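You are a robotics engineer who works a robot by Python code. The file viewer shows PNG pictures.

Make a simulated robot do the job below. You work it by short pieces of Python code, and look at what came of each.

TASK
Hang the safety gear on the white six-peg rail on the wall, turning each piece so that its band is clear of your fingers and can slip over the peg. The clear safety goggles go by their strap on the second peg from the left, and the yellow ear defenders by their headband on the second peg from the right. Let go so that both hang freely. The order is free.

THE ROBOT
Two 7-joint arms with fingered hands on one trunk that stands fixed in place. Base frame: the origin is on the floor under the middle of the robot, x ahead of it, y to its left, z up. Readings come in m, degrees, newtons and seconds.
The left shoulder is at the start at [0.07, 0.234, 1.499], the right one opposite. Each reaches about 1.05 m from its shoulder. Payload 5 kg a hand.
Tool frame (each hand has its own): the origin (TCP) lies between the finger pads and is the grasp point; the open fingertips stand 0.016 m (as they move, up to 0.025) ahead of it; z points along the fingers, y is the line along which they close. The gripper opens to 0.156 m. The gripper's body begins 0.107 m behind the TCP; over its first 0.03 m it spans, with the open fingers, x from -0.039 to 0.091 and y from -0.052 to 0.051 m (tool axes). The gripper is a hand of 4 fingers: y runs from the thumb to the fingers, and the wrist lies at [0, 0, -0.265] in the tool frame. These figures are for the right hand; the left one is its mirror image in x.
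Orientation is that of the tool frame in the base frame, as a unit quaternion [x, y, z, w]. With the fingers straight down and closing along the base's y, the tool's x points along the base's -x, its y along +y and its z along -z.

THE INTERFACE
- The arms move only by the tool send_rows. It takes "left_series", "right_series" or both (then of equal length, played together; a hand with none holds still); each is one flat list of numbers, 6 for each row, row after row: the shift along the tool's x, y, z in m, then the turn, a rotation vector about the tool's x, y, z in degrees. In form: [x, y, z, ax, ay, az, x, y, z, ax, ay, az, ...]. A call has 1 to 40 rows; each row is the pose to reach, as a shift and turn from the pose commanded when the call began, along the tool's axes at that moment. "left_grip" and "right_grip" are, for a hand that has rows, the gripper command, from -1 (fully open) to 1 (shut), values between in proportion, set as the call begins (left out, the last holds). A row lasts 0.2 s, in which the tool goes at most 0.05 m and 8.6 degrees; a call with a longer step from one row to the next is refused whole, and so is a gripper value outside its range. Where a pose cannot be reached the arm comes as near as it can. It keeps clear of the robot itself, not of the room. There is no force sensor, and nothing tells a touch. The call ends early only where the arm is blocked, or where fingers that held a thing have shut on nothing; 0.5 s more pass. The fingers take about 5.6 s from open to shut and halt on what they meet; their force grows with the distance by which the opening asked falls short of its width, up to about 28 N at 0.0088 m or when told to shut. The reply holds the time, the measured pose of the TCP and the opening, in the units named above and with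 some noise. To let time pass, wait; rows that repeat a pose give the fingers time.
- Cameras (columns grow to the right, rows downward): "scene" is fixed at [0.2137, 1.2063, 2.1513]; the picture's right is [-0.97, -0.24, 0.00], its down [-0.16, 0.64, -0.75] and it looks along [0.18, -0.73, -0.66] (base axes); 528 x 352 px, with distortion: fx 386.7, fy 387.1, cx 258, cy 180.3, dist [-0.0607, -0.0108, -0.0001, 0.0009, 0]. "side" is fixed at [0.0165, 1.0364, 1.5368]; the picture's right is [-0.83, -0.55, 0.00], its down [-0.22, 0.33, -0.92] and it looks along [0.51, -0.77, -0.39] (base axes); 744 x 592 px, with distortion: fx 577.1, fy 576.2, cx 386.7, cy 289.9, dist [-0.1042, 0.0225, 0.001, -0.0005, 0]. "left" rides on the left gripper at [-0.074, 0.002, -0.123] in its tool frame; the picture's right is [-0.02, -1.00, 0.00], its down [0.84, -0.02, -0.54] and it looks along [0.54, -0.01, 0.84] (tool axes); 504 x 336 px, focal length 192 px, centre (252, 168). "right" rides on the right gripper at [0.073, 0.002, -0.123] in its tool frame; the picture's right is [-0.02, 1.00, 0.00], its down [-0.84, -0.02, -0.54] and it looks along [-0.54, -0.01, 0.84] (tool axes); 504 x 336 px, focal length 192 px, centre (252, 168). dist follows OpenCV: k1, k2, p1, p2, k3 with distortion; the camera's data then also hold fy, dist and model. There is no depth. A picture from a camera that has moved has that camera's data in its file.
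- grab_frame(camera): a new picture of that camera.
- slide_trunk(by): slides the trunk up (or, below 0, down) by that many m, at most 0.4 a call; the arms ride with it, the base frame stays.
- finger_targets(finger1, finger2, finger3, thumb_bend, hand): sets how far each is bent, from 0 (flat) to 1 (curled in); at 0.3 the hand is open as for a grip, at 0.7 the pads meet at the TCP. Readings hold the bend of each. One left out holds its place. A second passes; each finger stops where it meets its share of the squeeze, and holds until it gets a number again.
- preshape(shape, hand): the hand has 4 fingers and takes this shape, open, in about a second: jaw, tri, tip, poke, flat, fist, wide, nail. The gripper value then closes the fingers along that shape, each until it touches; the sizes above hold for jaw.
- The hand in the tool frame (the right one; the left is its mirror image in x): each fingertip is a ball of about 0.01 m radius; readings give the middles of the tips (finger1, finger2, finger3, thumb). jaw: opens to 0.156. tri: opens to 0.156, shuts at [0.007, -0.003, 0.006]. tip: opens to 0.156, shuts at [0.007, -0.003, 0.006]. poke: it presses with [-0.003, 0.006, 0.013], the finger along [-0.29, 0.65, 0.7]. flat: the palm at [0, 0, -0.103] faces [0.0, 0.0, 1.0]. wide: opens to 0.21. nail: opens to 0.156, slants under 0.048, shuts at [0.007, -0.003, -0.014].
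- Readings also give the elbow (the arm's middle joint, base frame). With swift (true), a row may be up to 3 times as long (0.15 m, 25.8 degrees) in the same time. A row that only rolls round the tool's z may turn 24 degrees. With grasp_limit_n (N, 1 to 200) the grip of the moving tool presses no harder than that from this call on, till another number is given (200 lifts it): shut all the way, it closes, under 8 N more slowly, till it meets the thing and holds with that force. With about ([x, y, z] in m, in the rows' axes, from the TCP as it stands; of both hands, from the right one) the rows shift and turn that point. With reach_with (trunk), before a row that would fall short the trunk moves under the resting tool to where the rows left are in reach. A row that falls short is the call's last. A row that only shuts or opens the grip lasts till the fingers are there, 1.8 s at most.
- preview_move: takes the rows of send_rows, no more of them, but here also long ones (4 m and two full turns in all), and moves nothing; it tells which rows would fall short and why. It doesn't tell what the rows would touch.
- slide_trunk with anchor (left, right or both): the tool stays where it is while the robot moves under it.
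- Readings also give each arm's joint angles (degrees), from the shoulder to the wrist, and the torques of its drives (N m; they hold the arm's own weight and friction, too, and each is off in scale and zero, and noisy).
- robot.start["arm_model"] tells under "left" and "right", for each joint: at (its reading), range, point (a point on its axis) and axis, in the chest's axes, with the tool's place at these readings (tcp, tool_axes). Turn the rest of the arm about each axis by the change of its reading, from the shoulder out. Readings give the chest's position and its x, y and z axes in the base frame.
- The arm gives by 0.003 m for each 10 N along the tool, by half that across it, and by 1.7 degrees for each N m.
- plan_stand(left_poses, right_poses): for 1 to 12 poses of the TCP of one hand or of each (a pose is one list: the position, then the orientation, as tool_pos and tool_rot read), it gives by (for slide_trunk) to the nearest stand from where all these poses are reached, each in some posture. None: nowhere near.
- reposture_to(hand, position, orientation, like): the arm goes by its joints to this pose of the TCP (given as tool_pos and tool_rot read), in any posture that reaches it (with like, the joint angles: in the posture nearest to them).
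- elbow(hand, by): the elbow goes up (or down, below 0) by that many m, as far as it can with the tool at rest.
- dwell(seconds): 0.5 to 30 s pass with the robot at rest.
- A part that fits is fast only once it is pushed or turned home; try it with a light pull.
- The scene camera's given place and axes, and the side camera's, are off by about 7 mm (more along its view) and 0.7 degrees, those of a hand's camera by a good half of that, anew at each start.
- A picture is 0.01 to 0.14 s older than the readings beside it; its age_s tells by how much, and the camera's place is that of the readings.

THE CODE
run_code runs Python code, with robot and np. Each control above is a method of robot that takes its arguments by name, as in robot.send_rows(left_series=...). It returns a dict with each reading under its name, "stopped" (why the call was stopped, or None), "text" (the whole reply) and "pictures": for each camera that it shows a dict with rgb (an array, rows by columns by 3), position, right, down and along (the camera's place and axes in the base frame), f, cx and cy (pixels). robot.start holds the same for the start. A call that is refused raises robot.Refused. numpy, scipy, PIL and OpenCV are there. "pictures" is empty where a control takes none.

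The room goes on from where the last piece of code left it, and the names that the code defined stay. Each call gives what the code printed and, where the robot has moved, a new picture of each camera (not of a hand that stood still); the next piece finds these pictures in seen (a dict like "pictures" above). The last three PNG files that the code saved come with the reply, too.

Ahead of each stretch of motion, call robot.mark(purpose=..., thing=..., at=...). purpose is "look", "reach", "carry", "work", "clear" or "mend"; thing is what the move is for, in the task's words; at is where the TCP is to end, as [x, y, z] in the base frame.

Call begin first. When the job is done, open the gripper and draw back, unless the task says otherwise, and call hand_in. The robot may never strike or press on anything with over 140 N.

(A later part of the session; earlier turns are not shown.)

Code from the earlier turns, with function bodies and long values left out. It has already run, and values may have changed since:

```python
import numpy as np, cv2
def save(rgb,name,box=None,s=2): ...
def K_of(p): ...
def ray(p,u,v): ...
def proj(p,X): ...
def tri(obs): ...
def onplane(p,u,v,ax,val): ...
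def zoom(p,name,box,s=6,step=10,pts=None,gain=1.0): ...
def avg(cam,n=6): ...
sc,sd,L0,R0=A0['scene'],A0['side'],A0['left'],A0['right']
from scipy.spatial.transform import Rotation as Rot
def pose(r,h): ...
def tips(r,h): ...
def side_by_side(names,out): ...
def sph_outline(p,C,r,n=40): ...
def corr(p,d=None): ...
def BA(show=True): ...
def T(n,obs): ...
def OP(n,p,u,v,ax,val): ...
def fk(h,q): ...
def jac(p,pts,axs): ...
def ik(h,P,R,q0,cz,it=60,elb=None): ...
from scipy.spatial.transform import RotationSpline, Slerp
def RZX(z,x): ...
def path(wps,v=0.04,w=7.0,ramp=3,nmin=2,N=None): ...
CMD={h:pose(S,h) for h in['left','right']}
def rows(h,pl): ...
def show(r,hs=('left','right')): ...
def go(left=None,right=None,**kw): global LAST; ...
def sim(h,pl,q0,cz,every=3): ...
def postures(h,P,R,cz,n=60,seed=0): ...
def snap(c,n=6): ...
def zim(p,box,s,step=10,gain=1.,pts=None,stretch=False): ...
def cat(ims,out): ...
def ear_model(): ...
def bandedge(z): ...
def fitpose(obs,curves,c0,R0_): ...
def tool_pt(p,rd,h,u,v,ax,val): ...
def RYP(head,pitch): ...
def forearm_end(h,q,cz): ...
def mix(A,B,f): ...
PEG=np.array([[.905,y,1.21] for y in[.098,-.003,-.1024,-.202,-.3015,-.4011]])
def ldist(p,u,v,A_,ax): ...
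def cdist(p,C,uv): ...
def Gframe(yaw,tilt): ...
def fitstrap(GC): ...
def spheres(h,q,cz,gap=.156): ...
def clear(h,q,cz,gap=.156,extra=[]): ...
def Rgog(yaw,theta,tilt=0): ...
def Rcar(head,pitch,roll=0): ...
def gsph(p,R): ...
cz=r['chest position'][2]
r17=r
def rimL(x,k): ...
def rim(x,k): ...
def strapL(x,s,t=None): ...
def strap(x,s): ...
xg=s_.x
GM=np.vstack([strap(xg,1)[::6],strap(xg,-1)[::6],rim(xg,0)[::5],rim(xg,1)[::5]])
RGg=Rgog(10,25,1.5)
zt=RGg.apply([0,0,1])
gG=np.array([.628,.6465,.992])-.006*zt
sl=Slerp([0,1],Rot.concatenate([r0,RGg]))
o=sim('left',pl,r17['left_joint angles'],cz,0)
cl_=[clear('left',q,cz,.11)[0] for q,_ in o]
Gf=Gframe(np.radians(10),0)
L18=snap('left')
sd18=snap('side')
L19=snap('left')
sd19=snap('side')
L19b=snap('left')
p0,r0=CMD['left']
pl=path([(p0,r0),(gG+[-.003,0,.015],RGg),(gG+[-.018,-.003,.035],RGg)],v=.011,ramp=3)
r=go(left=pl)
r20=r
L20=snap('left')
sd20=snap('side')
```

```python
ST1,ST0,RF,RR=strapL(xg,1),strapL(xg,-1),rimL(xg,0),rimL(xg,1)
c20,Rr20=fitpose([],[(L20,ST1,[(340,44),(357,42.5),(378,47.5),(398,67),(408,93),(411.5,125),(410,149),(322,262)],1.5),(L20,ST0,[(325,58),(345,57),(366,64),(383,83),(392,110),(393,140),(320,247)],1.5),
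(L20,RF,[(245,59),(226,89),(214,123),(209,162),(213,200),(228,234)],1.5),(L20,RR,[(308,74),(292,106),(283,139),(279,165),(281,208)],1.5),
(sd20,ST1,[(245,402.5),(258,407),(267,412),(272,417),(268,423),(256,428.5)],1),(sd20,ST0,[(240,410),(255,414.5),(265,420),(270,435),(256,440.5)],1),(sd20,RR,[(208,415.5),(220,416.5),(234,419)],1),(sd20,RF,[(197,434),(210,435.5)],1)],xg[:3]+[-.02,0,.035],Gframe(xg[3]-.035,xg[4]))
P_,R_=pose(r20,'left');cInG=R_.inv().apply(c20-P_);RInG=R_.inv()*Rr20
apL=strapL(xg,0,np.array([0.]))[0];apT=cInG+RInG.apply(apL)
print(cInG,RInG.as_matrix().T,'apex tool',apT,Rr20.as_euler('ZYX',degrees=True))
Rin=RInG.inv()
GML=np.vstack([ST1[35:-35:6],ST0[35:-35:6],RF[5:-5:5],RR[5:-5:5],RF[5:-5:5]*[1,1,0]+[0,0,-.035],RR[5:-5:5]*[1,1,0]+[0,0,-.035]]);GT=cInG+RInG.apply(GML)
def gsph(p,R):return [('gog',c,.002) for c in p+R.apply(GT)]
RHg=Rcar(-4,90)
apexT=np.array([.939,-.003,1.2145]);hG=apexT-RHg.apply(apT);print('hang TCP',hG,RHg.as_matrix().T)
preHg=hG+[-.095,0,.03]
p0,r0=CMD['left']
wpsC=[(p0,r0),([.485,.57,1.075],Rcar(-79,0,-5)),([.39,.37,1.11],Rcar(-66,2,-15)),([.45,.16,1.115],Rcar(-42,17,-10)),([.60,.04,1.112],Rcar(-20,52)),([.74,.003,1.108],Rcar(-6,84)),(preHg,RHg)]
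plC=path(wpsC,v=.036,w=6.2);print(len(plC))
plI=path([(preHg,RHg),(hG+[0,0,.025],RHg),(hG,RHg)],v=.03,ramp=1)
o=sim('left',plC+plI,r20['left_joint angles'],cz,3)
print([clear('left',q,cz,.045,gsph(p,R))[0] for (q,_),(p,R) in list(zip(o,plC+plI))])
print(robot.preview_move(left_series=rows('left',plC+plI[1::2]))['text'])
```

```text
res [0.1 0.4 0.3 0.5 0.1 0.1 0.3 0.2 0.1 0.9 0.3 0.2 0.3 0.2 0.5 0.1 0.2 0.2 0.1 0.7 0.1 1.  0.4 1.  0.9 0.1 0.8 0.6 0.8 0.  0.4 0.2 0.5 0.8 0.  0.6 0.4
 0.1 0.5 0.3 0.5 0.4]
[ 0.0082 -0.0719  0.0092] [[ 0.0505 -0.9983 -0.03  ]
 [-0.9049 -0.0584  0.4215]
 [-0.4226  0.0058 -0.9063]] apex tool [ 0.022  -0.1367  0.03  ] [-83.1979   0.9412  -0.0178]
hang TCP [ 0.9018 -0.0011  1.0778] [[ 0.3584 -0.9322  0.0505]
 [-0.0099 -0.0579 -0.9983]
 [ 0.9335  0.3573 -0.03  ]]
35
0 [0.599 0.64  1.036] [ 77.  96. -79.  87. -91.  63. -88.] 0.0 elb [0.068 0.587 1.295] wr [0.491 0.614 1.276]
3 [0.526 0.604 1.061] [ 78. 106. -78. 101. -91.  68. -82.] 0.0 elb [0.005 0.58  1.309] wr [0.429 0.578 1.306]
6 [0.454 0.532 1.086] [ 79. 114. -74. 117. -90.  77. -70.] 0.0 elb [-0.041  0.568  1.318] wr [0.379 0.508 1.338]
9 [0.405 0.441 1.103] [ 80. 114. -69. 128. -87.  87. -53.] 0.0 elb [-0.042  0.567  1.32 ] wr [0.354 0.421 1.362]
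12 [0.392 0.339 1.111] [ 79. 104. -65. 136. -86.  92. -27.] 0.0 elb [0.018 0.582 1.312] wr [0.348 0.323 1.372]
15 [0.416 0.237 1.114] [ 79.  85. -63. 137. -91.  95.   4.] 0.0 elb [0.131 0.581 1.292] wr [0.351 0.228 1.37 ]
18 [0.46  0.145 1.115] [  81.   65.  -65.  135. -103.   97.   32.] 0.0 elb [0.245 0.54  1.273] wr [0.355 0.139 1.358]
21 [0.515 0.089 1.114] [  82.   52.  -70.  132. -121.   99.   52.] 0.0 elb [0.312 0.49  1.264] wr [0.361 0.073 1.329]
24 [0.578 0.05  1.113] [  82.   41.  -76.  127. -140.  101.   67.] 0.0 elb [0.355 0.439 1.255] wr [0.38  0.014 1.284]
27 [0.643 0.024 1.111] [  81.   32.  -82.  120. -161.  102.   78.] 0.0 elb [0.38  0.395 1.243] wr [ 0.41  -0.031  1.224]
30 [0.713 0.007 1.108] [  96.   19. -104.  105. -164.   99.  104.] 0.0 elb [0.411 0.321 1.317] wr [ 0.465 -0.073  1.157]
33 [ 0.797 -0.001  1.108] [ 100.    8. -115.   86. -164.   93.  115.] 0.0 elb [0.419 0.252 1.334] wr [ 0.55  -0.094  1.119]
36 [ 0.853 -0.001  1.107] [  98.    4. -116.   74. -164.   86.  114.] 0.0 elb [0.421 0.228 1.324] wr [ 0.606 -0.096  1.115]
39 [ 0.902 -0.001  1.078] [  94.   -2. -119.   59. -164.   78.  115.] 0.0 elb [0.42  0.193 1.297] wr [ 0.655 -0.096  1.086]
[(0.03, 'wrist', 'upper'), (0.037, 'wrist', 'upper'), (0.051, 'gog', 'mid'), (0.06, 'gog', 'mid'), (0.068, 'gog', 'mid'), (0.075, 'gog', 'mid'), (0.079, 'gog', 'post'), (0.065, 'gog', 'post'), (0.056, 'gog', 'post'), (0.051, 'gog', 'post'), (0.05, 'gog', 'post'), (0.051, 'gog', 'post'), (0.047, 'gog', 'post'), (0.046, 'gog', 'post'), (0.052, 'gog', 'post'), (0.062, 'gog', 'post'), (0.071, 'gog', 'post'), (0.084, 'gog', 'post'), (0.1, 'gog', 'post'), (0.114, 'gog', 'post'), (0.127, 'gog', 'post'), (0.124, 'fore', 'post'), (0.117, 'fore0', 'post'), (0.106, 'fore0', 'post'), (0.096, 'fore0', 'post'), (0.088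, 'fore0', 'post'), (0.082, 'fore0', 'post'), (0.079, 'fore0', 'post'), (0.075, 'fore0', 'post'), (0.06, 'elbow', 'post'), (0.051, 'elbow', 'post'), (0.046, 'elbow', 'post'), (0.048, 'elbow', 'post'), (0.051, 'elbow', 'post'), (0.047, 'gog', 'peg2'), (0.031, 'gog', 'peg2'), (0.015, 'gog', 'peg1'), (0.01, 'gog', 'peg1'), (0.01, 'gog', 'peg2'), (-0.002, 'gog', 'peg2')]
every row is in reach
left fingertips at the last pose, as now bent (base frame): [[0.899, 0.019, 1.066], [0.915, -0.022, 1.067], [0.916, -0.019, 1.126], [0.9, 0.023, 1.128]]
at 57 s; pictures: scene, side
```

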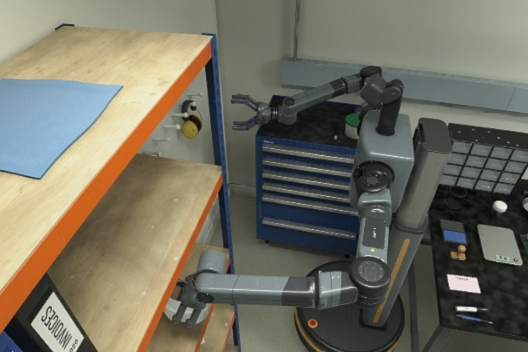

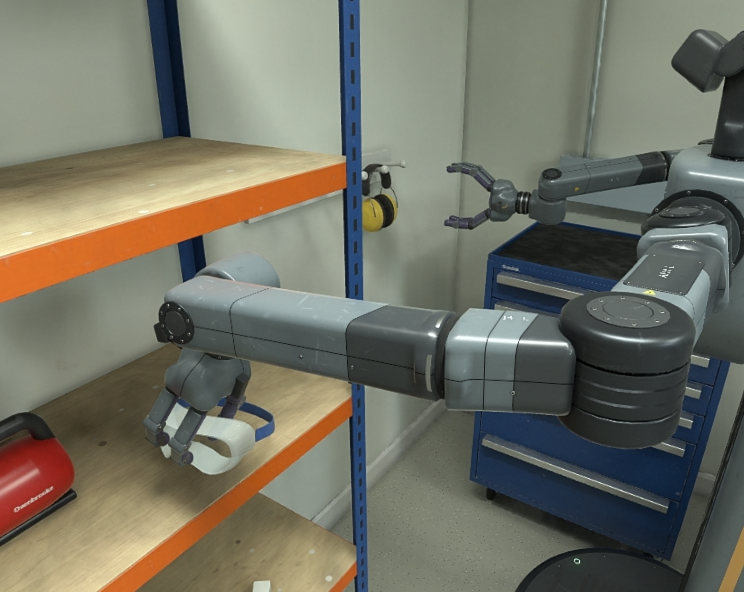

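```python
preHg=hG+[-.088,0,.022]
wpsC=[(p0,r0),([.485,.57,1.07],Rcar(-79,0,-5)),([.387,.37,1.11],Rcar(-66,2,-15)),([.45,.16,1.115],Rcar(-42,17,-10)),([.60,.04,1.108],Rcar(-20,52)),([.74,.003,1.101],Rcar(-6,83)),(preHg,RHg)]
plC=path(wpsC,v=.034,w=5.8);print(len(plC))
t=robot.preview_move(left_series=rows('left',plC))['text'];print(t);assert t.startswith('every row')
robot.mark(purpose='carry',thing='clear safety goggles',at=[float(x) for x in hG])
r=go(left=plC);r21=r
if r['stopped']:CMD['left']=pose(r,'left')
L21=snap('left');sd21=snap('side');sc21=snap('scene')
P_,R_=pose(r21,'left');W=P_+R_.apply(GT)
zoom(L21,'a.png',(100,0,504,336),s=3.5,step=20,pts=np.vstack([proj(corr(L21),W[:140]),proj(corr(L21),PEG[:4])]))
cat([zim(sd21,(250,150,420,300),5,20,gain=1.2),zim(sc21,(140,105,220,175),8,gain=1.3,pts=proj(corr(sc21),W[:78]))],'b.png')
```

```text
37
every row is in reach
left fingertips at the last pose, as now bent (base frame): [[0.811, 0.019, 1.069], [0.827, -0.022, 1.071], [0.828, -0.019, 1.13], [0.812, 0.023, 1.131]]
stopped None clock 64.4 chest [0.0003, -0.0006, 1.2897]
left [ 0.8152 -0.0021  1.0986] err mm [ 1.4 -1.  -1.2] deg [-0.4  0.1 -0. ] gap 0.0451 bend [0.61, 0.6, 0.6, 0.57] 
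 q [104.6, 1.1, -123.8, 80.1, -155.7, 88.6, 122.2] elbow [0.413, 0.2128, 1.3622] 
 tq [24.25, 3.97, 10.29, -2.79, -1.88, 0.69, -0.01] 
 tips [[-0.0218, 0.0281, 0.006], [0.0219, 0.0289, 0.006], [0.022, -0.0292, 0.0066], [-0.0216, -0.032, 0.0067]]
at 64 s; pictures: scene, left, side, a.png, b.png
```

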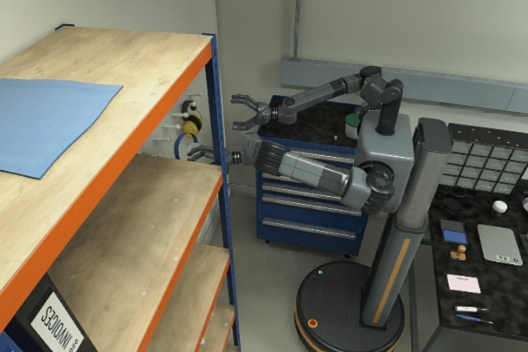

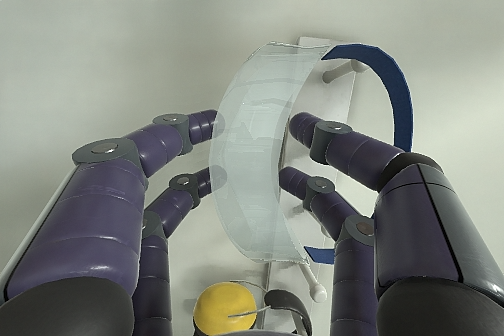

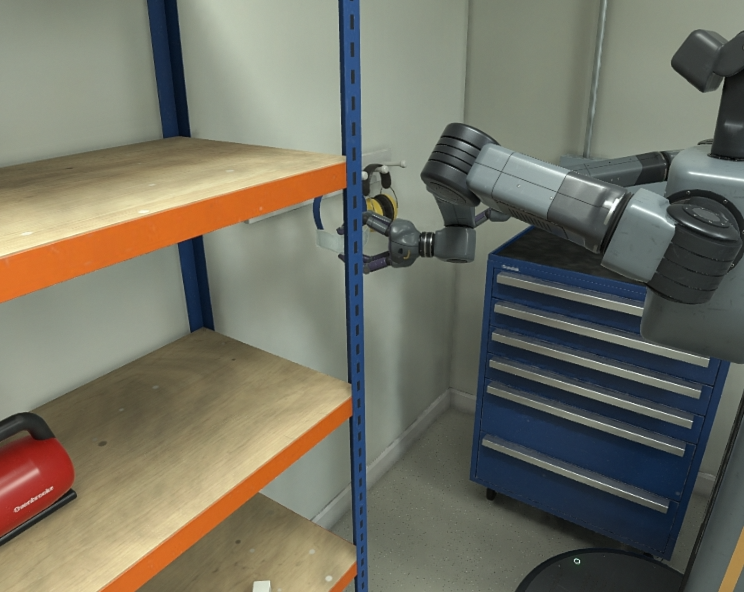

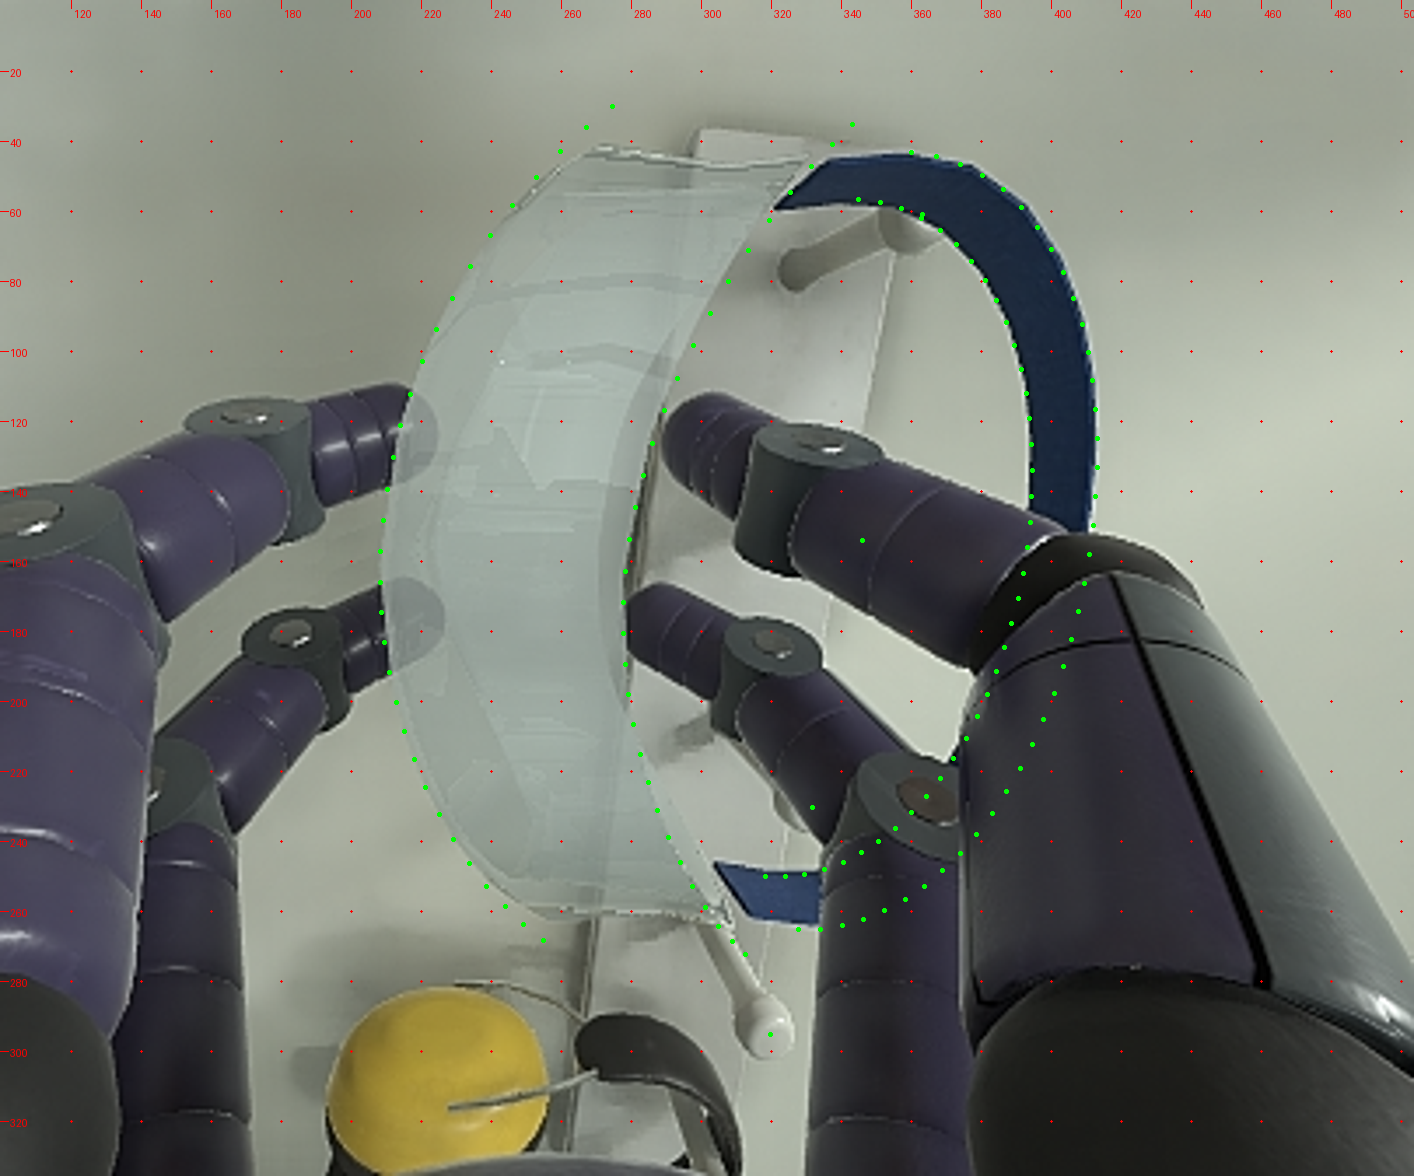

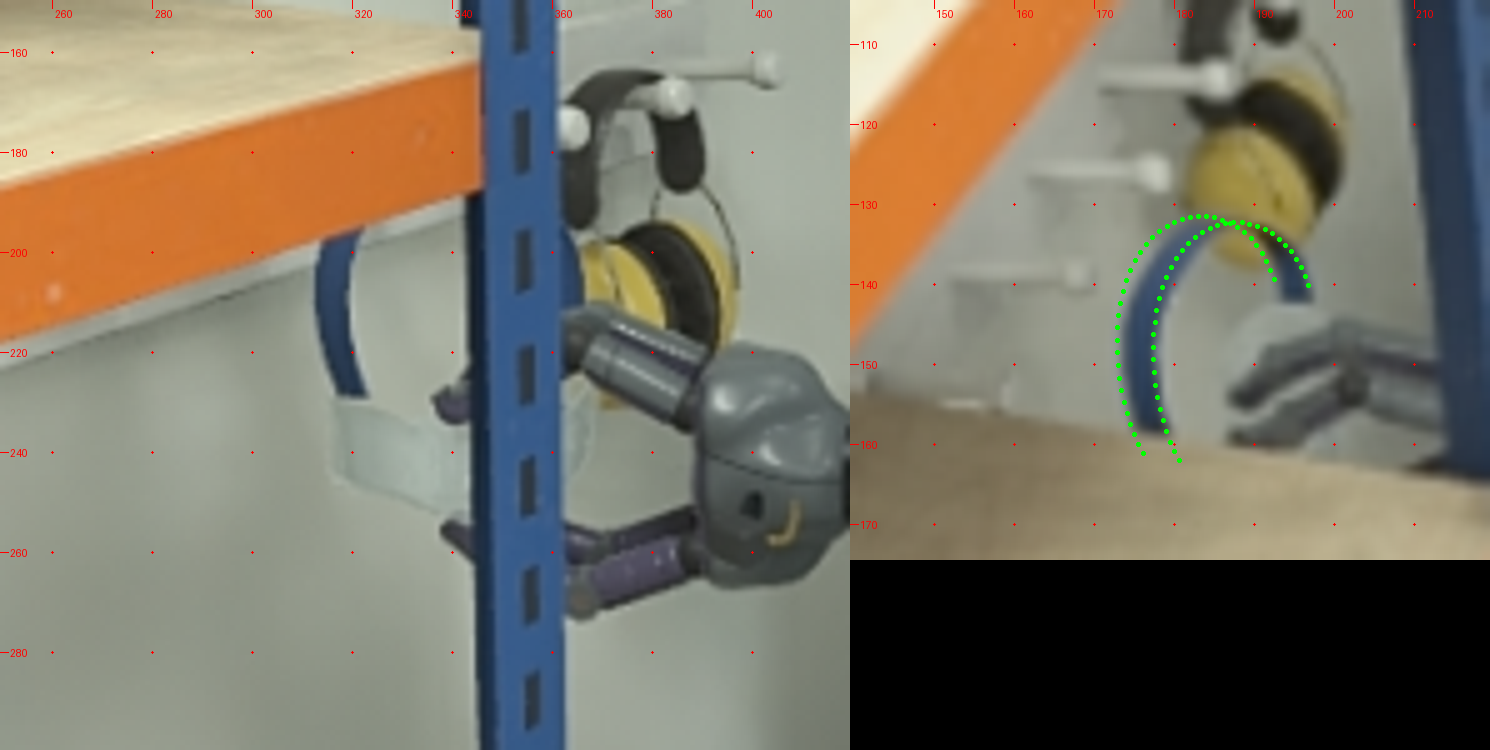

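```python
hG2=hG+[0.001,0,.0035]
p0,r0=CMD['left']
pl=path([(p0,r0),(hG+[-.045,0,.023],RHg),(hG+[-.012,0,.022],RHg),(hG+[-.002,0,.015],RHg),(hG2,RHg)],v=.016,ramp=3)
t=robot.preview_move(left_series=rows('left',pl))['text'];print(len(pl),t);assert t.startswith('every row')
robot.mark(purpose='carry',thing='clear safety goggles',at=[float(x) for x in hG2])
r=go(left=pl);r22=r
if r['stopped']:CMD['left']=pose(r,'left')
L22=snap('left');sd22=snap('side');sc22=snap('scene')
P_,R_=pose(r22,'left');W=P_+R_.apply(GT);print('apex',P_+R_.apply(apT))
zoom(L22,'a.png',(100,0,504,336),s=3.5,step=20,pts=np.vstack([proj(corr(L22),W[:140]),proj(corr(L22),PEG[:4])]))
cat([zim(sd22,(250,150,420,300),5,20,gain=1.2),zim(sc22,(130,105,210,175),9,gain=1.3)],'b.png')
```

```text
9 every row is in reach
left fingertips at the last pose, as now bent (base frame): [[0.9, 0.019, 1.051], [0.916, -0.022, 1.052], [0.917, -0.019, 1.11], [0.901, 0.022, 1.112]]
stopped None clock 66.6 chest [-0.0004, -0.0002, 1.2899]
left [ 0.9024 -0.0041  1.0814] err mm [-0.4 -3.   0.1] deg [-0.5 -0.  -0.1] gap 0.0457 bend [0.61, 0.61, 0.6, 0.57] 
 q [96.4, -4.0, -122.9, 58.3, -159.3, 76.4, 117.4] elbow [0.4187, 0.1803, 1.3108] 
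 tq [23.42, 1.52, 7.87, -3.04, -0.99, 0.38, -0.02] 
 tips [[-0.0218, 0.0281, 0.006], [0.0215, 0.028, 0.0063], [0.0221, -0.0301, 0.0061], [-0.0223, -0.0338, 0.0056]]
apex [ 0.9395 -0.0049  1.2181]
at 67 s; pictures: scene, left, side, a.png, b.png
```

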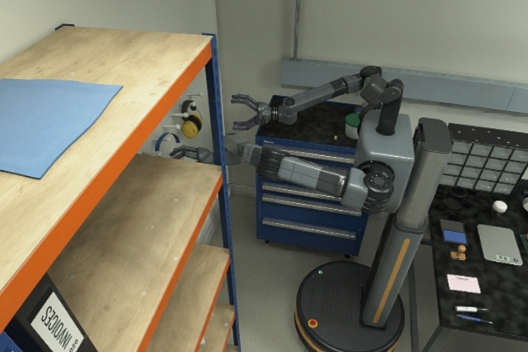

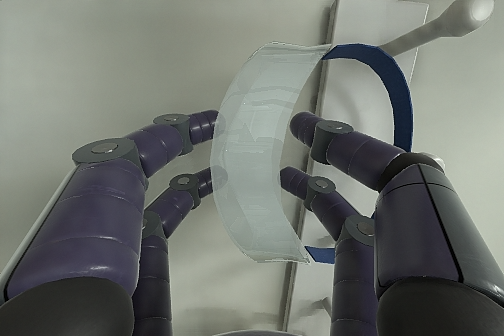

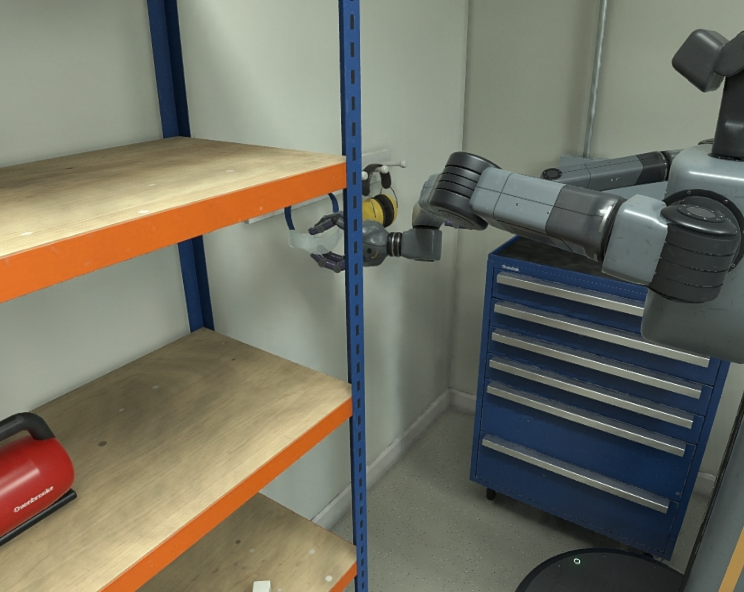

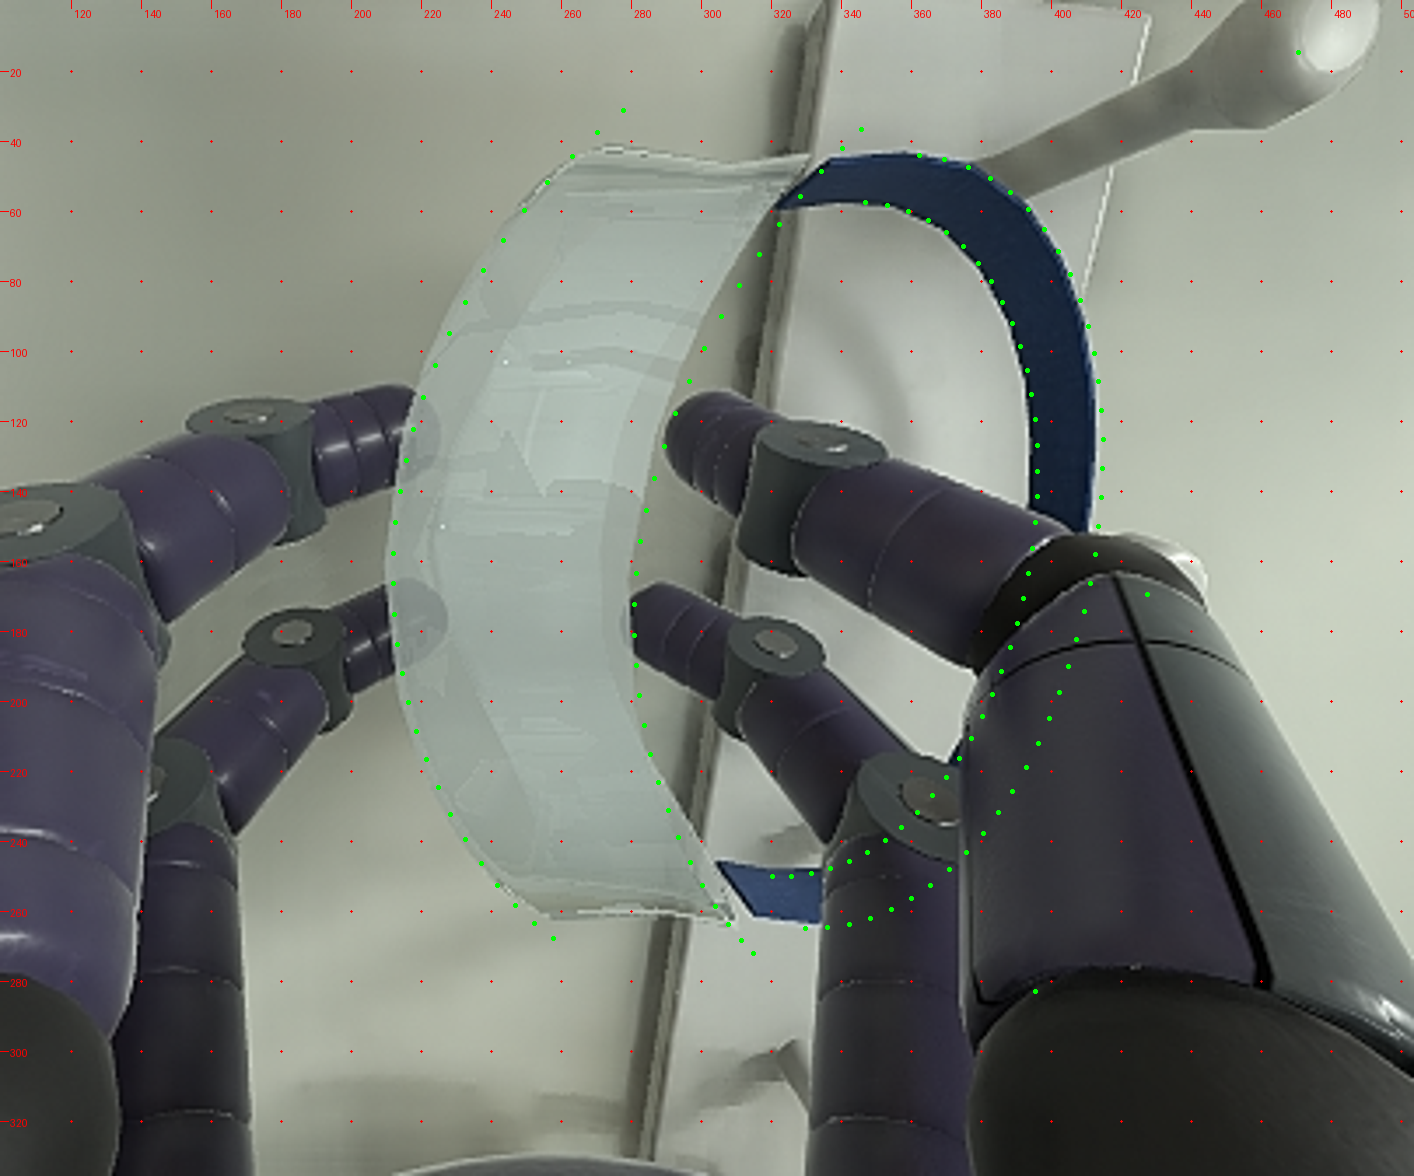

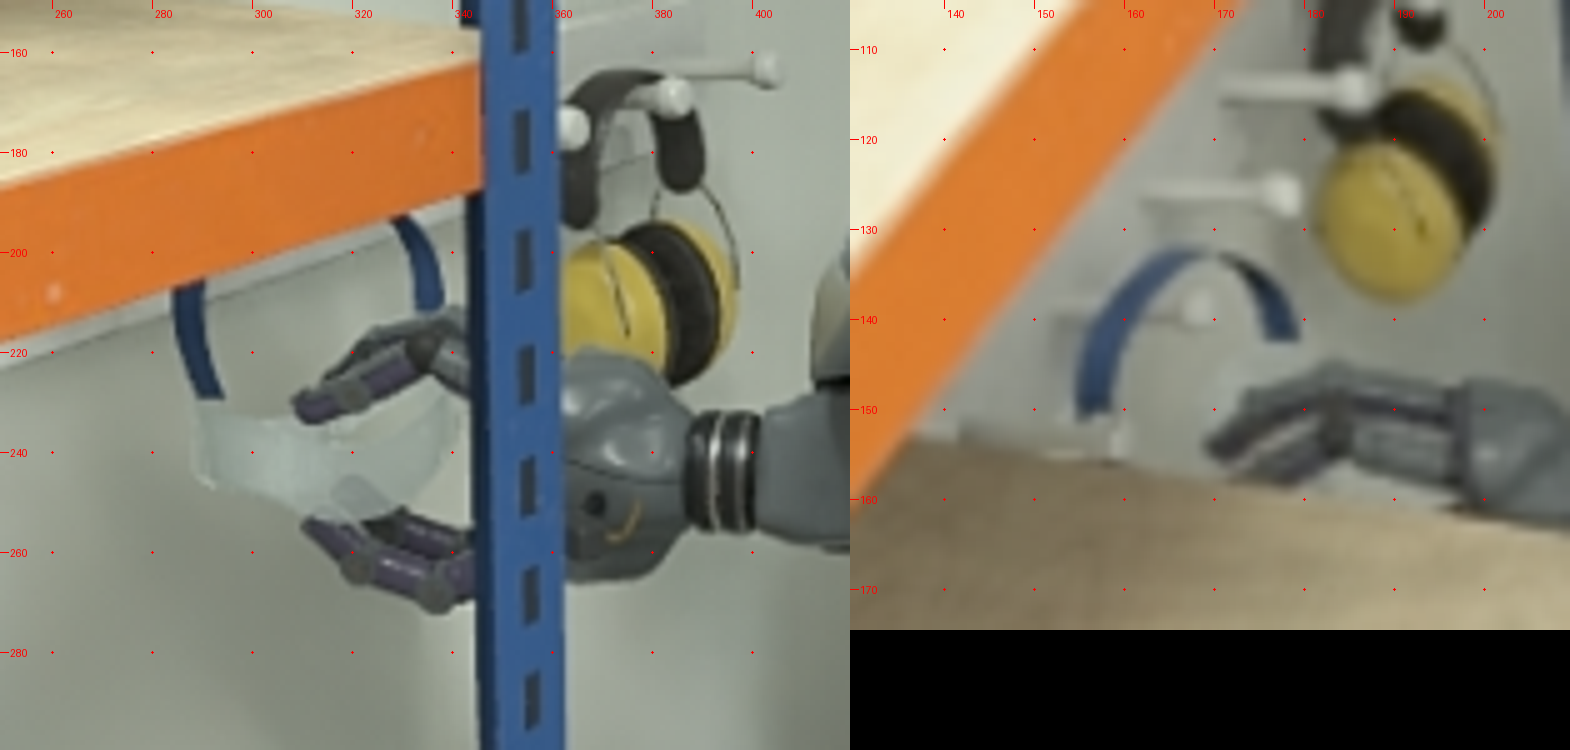

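```python
parkL=np.array([.72,.03,1.085])
robot.mark(purpose='clear',thing='clear safety goggles',at=[float(x) for x in parkL])
r=go(left=[CMD['left']],left_grip=-0.35);r23=r
if r['stopped']:CMD['left']=pose(r,'left')
L23=snap('left',1);sd23=snap('side',1);sc23=snap('scene',1)
cat([zim(sd23,(250,150,420,300),5,20,gain=1.2),zim(sc23,(130,105,210,175),9,gain=1.3)],'b.png')
```

```text
stopped None clock 68.3 chest [0.0001, -0.0001, 1.2899]
left [ 0.902  -0.0011  1.0796] err mm [-0.8  0.  -1.7] deg [-0.4 -0.1 -0. ] gap 0.1032 bend [0.43, 0.43, 0.43, 0.44] 
 q [96.3, -4.0, -123.1, 58.2, -159.5, 76.4, 117.6] elbow [0.4199, 0.1808, 1.3095] 
 tq [26.34, 1.99, 8.32, -3.11, -2.03, 0.59, 0.02] 
 tips [[-0.0217, 0.0624, 0.0064], [0.0209, 0.0618, 0.0058], [0.0225, -0.0615, 0.0064], [-0.0218, -0.0622, 0.0069]]
at 69 s; pictures: scene, left, side, b.png
```

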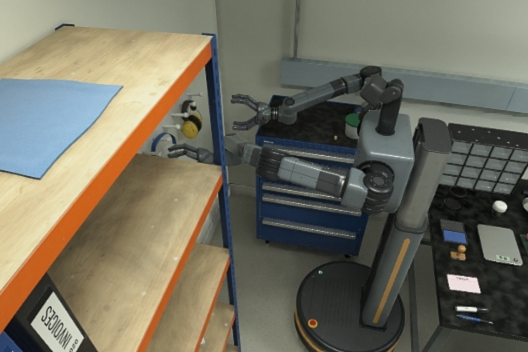

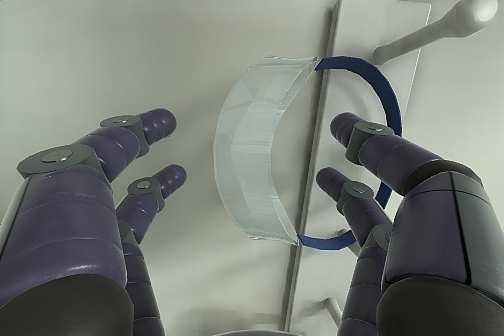

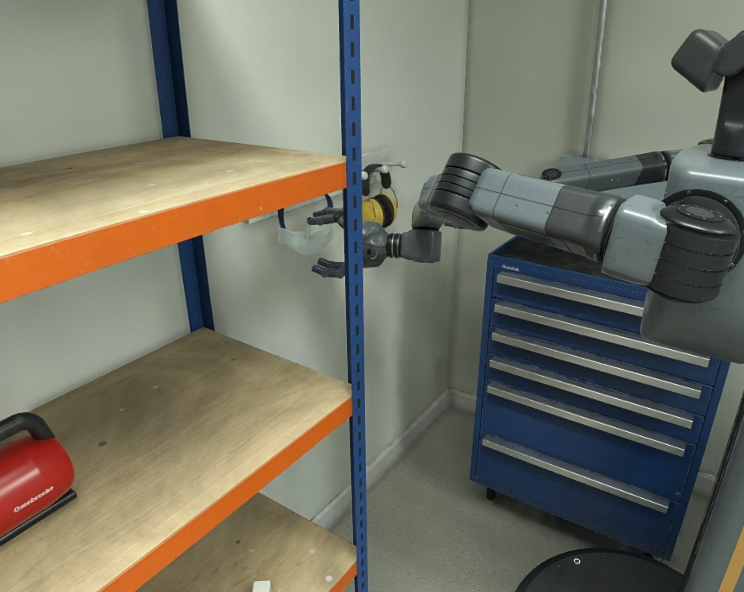

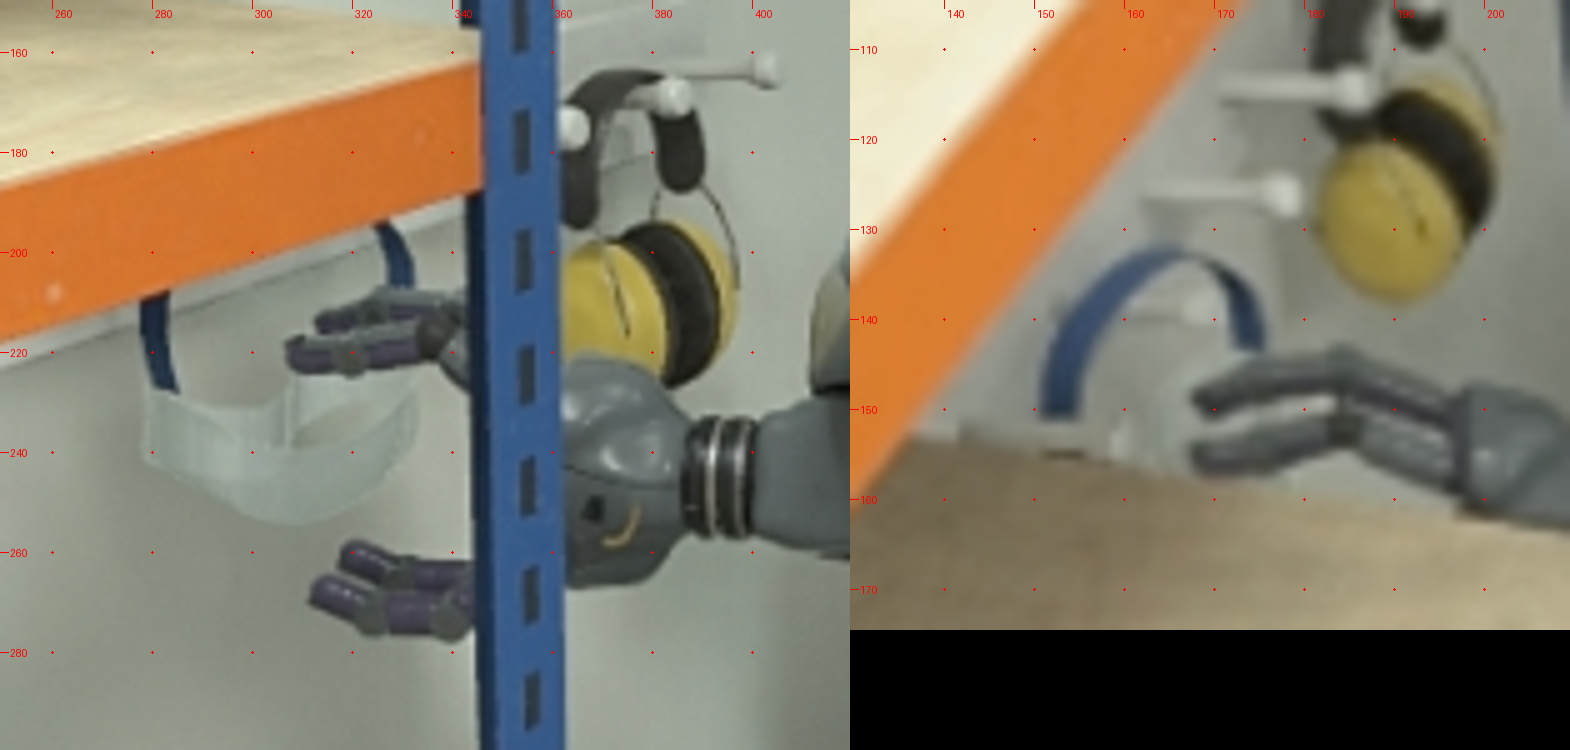

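```python
p0,r0=CMD['left'];parkL=np.array([.735,-.003,1.081])
pl=path([(p0,r0),(parkL,RHg)],v=.03,ramp=3)
o=sim('left',pl,r23['left_joint angles'],cz,3);cl_=[clear('left',q,cz,.156)[0] for q,_ in o];print(cl_)
t=robot.preview_move(left_series=rows('left',pl))['text'];print(len(pl),t);assert t.startswith('every row') and min(c[0] for c in cl_)>.008
robot.mark(purpose='clear',thing='clear safety goggles',at=[float(x) for x in parkL])
r=go(left=pl,left_grip=-1);r24=r
L24=snap('left',1);sd24=snap('side',1);sc24=snap('scene',1);R24=snap('right',1)
cat([zim(L24,(200,60,360,320),4,20,gain=1.2).rotate(90,expand=True)],'a.png')
cat([zim(sd24,(250,150,420,300),5,20,gain=1.2),zim(sc24,(130,85,215,175),8,gain=1.3)],'b.png')
```

```text
0 [ 0.895 -0.001  1.081] [  97.   -3. -123.   60. -159.   78.  118.] 0.0 elb [0.418 0.186 1.314] wr [ 0.648 -0.096  1.089]
3 [ 0.832 -0.002  1.081] [ 101.   -0. -124.   75. -158.   87.  121.] 0.0 elb [0.418 0.206 1.34 ] wr [ 0.585 -0.096  1.089]
6 [ 0.757 -0.003  1.081] [ 105.    2. -124.   89. -156.   96.  125.] 0.0 elb [0.415 0.218 1.36 ] wr [ 0.51  -0.097  1.089]
8 [ 0.735 -0.003  1.081] [ 106.    2. -124.   93. -155.   99.  126.] 0.0001 elb [0.414 0.22  1.365] wr [ 0.488 -0.098  1.089]
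[(0.011, 'fing', 'peg2'), (0.011, 'fing', 'peg2'), (0.022, 'fing', 'peg2'), (0.045, 'fing', 'peg2'), (0.069, 'fing', 'peg2'), (0.069, 'elbow', 'post'), (0.069, 'elbow', 'post'), (0.069, 'elbow', 'post'), (0.069, 'elbow', 'post')]
9 every row is in reach
left fingertips at the last pose, as now bent (base frame): [[0.732, 0.015, 1.017], [0.748, -0.026, 1.019], [0.75, -0.018, 1.143], [0.733, 0.022, 1.141]]
stopped None clock 70.8 chest [0.0001, 0.0001, 1.2894]
left [ 0.7364 -0.0023  1.0807] err mm [ 1.4  0.7 -0.3] deg [-0.4 -0.1 -0. ] gap 0.1558 bend [0.3, 0.3, 0.3, 0.3] 
 q [108.0, -0.1, -126.7, 92.1, -151.8, 97.3, 129.3] elbow [0.4093, 0.2065, 1.3783] 
 tq [21.55, 3.44, 9.89, -2.43, -1.37, 0.88, -0.04] 
 tips [[-0.0223, 0.0877, 0.0074], [0.0213, 0.0864, 0.007], [0.0226, -0.088, 0.0074], [-0.0218, -0.0875, 0.0068]]
at 71 s; pictures: scene, left, side, a.png, b.png
```

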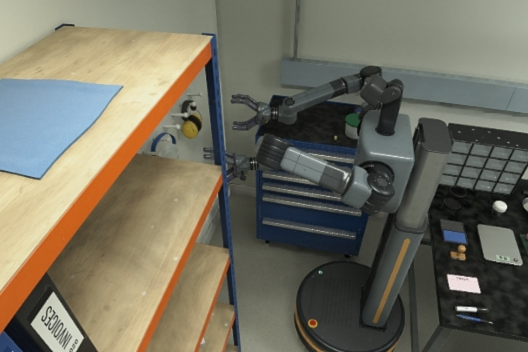

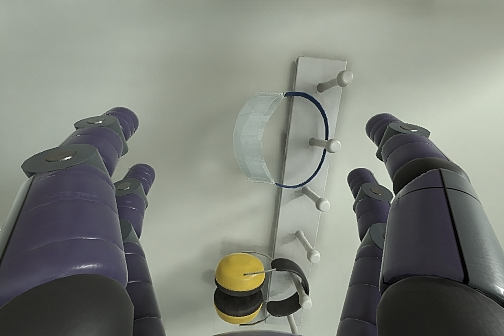

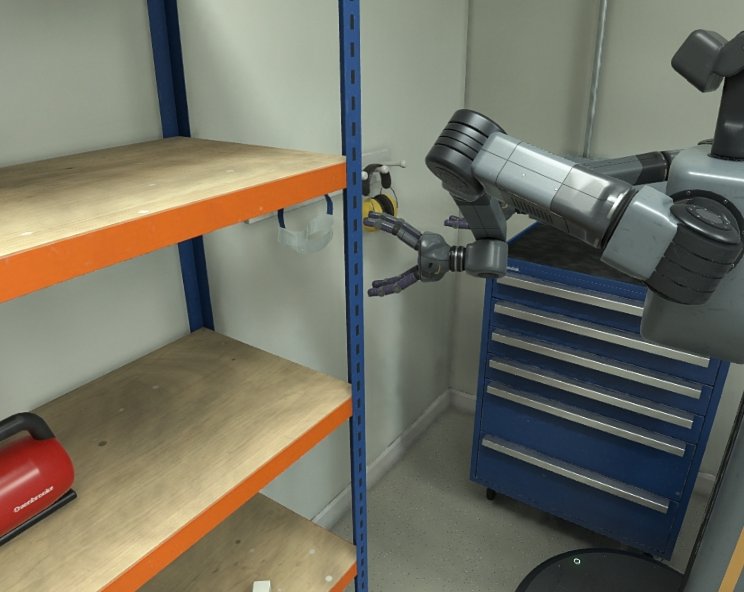

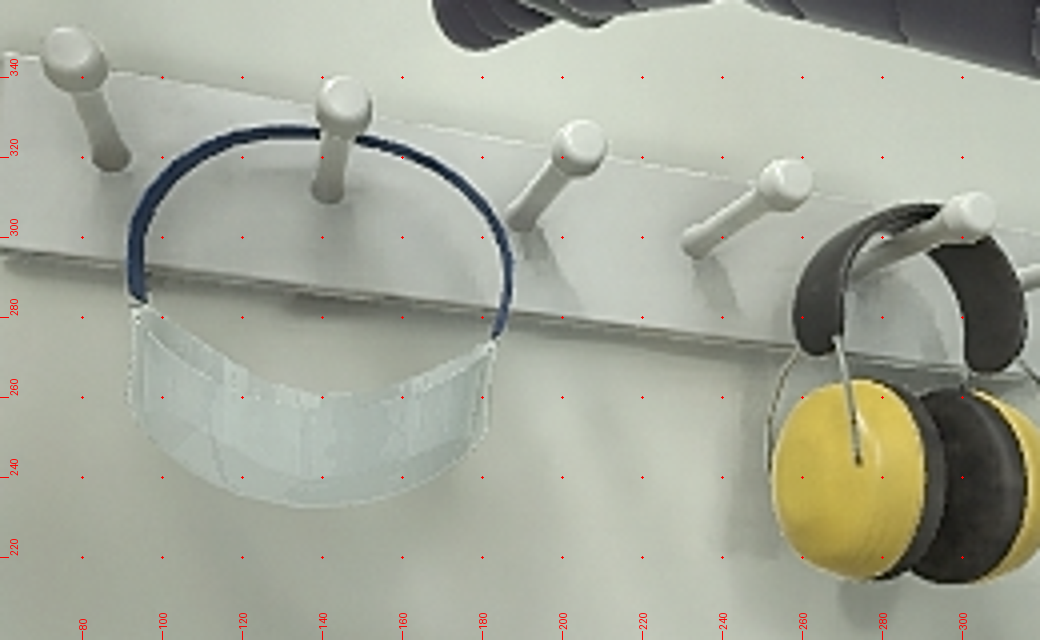

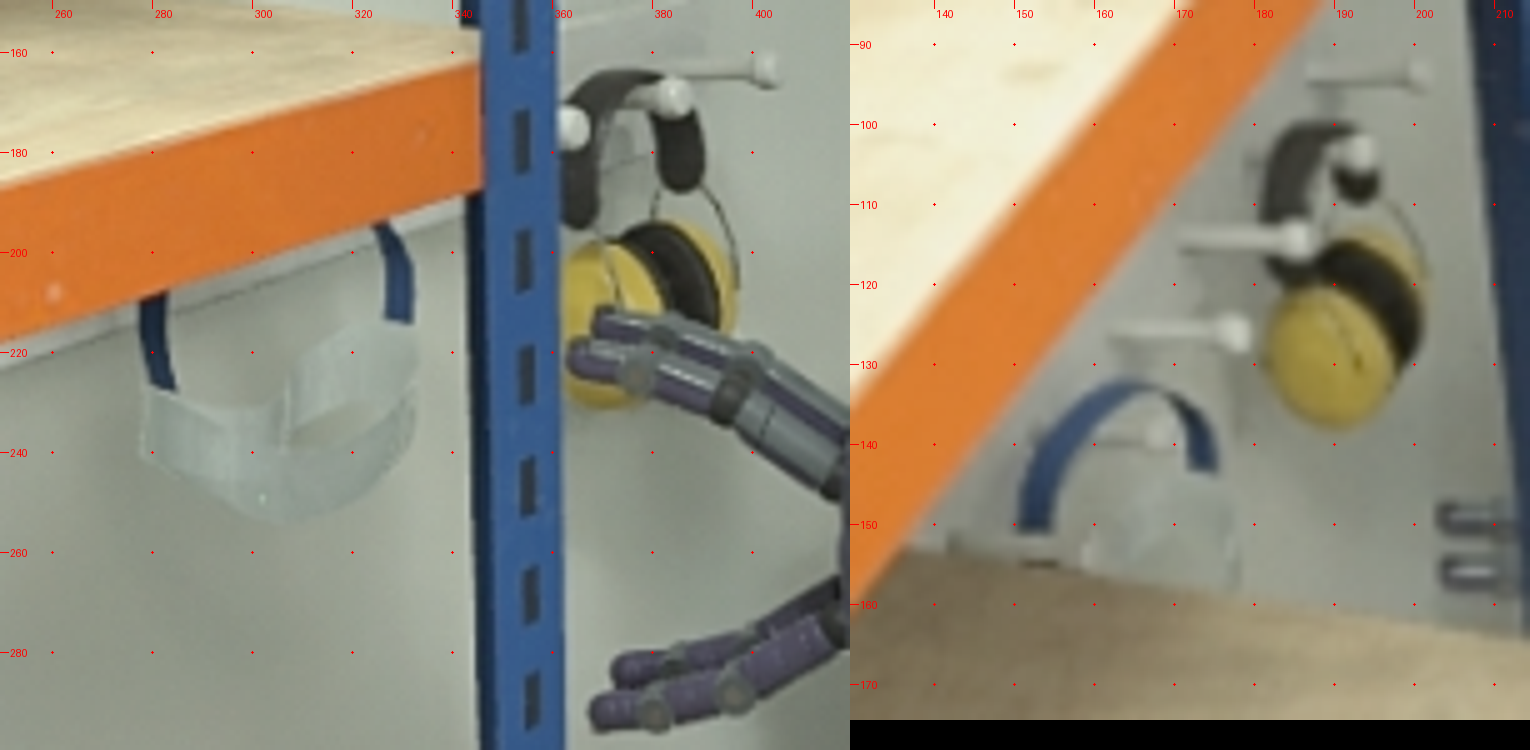

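```python
L25=snap('left');sd25=snap('side');sc25=snap('scene');R25=snap('right')
c25,Rr25=fitpose([],[(L25,ST1,[(287,91.5),(305,93.5),(318,103),(326,118),(328,132),(324.5,156),(316,174),(303,185),(288,188)],1),(L25,RF,[(252,94),(240,109),(233.5,128),(232.7,145),(237,165),(246,178)],1),
(sd25,ST1,[(283.3,208),(283.2,218),(285.5,227.5),(329,194),(332,203),(332.3,213.5)],.7),(sd25,ST0,[(277.7,210),(277.5,218),(279.5,227),(324,194.7),(326.7,203),(326.7,213)],.7)],
P_+R_.apply(cInG)+[.012,0,0],Rot.from_euler('y',-8,degrees=True)*R_*RInG)
W=c25+Rr25.apply(GML);print('apex',c25+Rr25.apply(apL),'extent',W.min(0),W.max(0))
cat([zim(L25,(200,50,360,336),3,40,gain=1.2).rotate(90,expand=True),zim(R25,(150,0,310,170),3,40,gain=1.2).rotate(90,expand=True)],'a.png')
cat([zim(sc,(250,80,528,352),2.6,400,1.3),zim(sc25,(250,80,528,352),2.6,400,1.3)],'b.png')
```

```text
res [0.1 0.3 0.4 0.5 0.3 1.4 0.8 0.6 0.5 0.4 0.2 0.3 0.3 0.8 0.3 0.3 0.3 0.3 2.3 0.3 0.5 0.7 0.1 1.2 0.9 0.1 0. ]
apex [ 0.9524 -0.0006  1.2176] extent [ 0.8909 -0.0816  1.0501] [0.9832 0.0809 1.2186]
at 71 s; pictures: a.png, b.png
```

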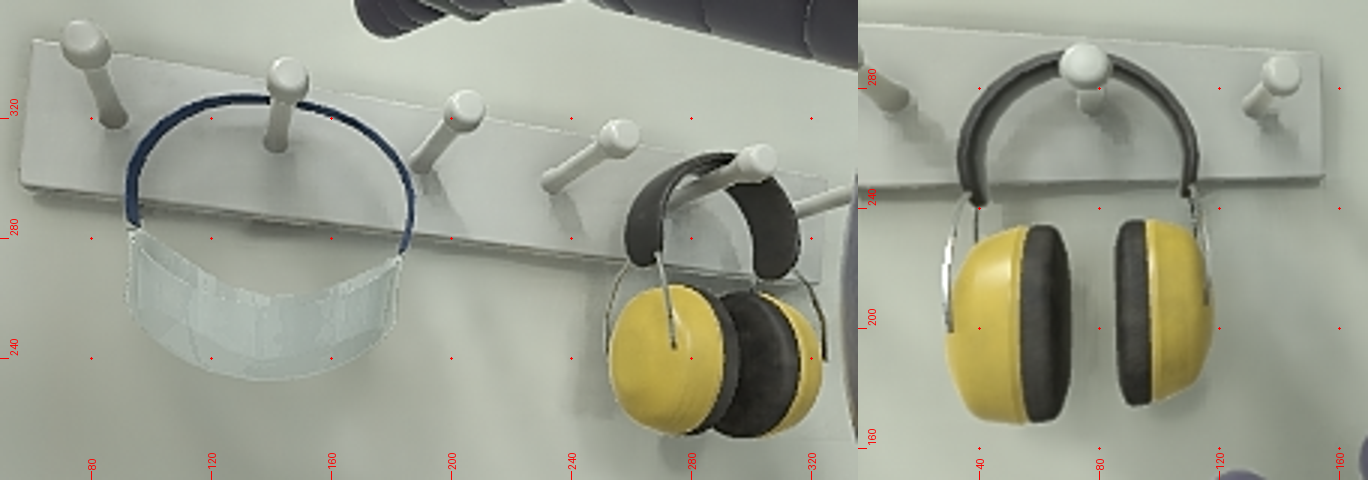

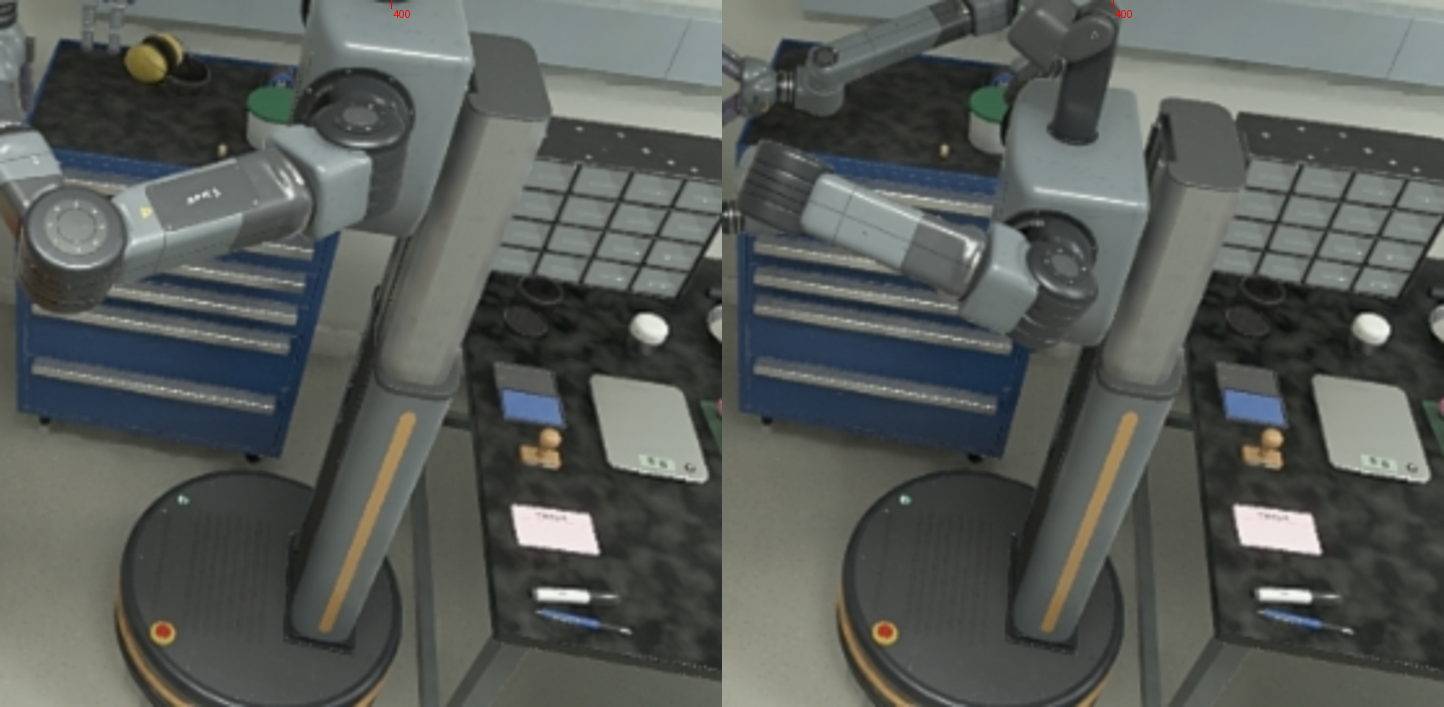

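Request:
hand_in()

```text
Handed in.
```

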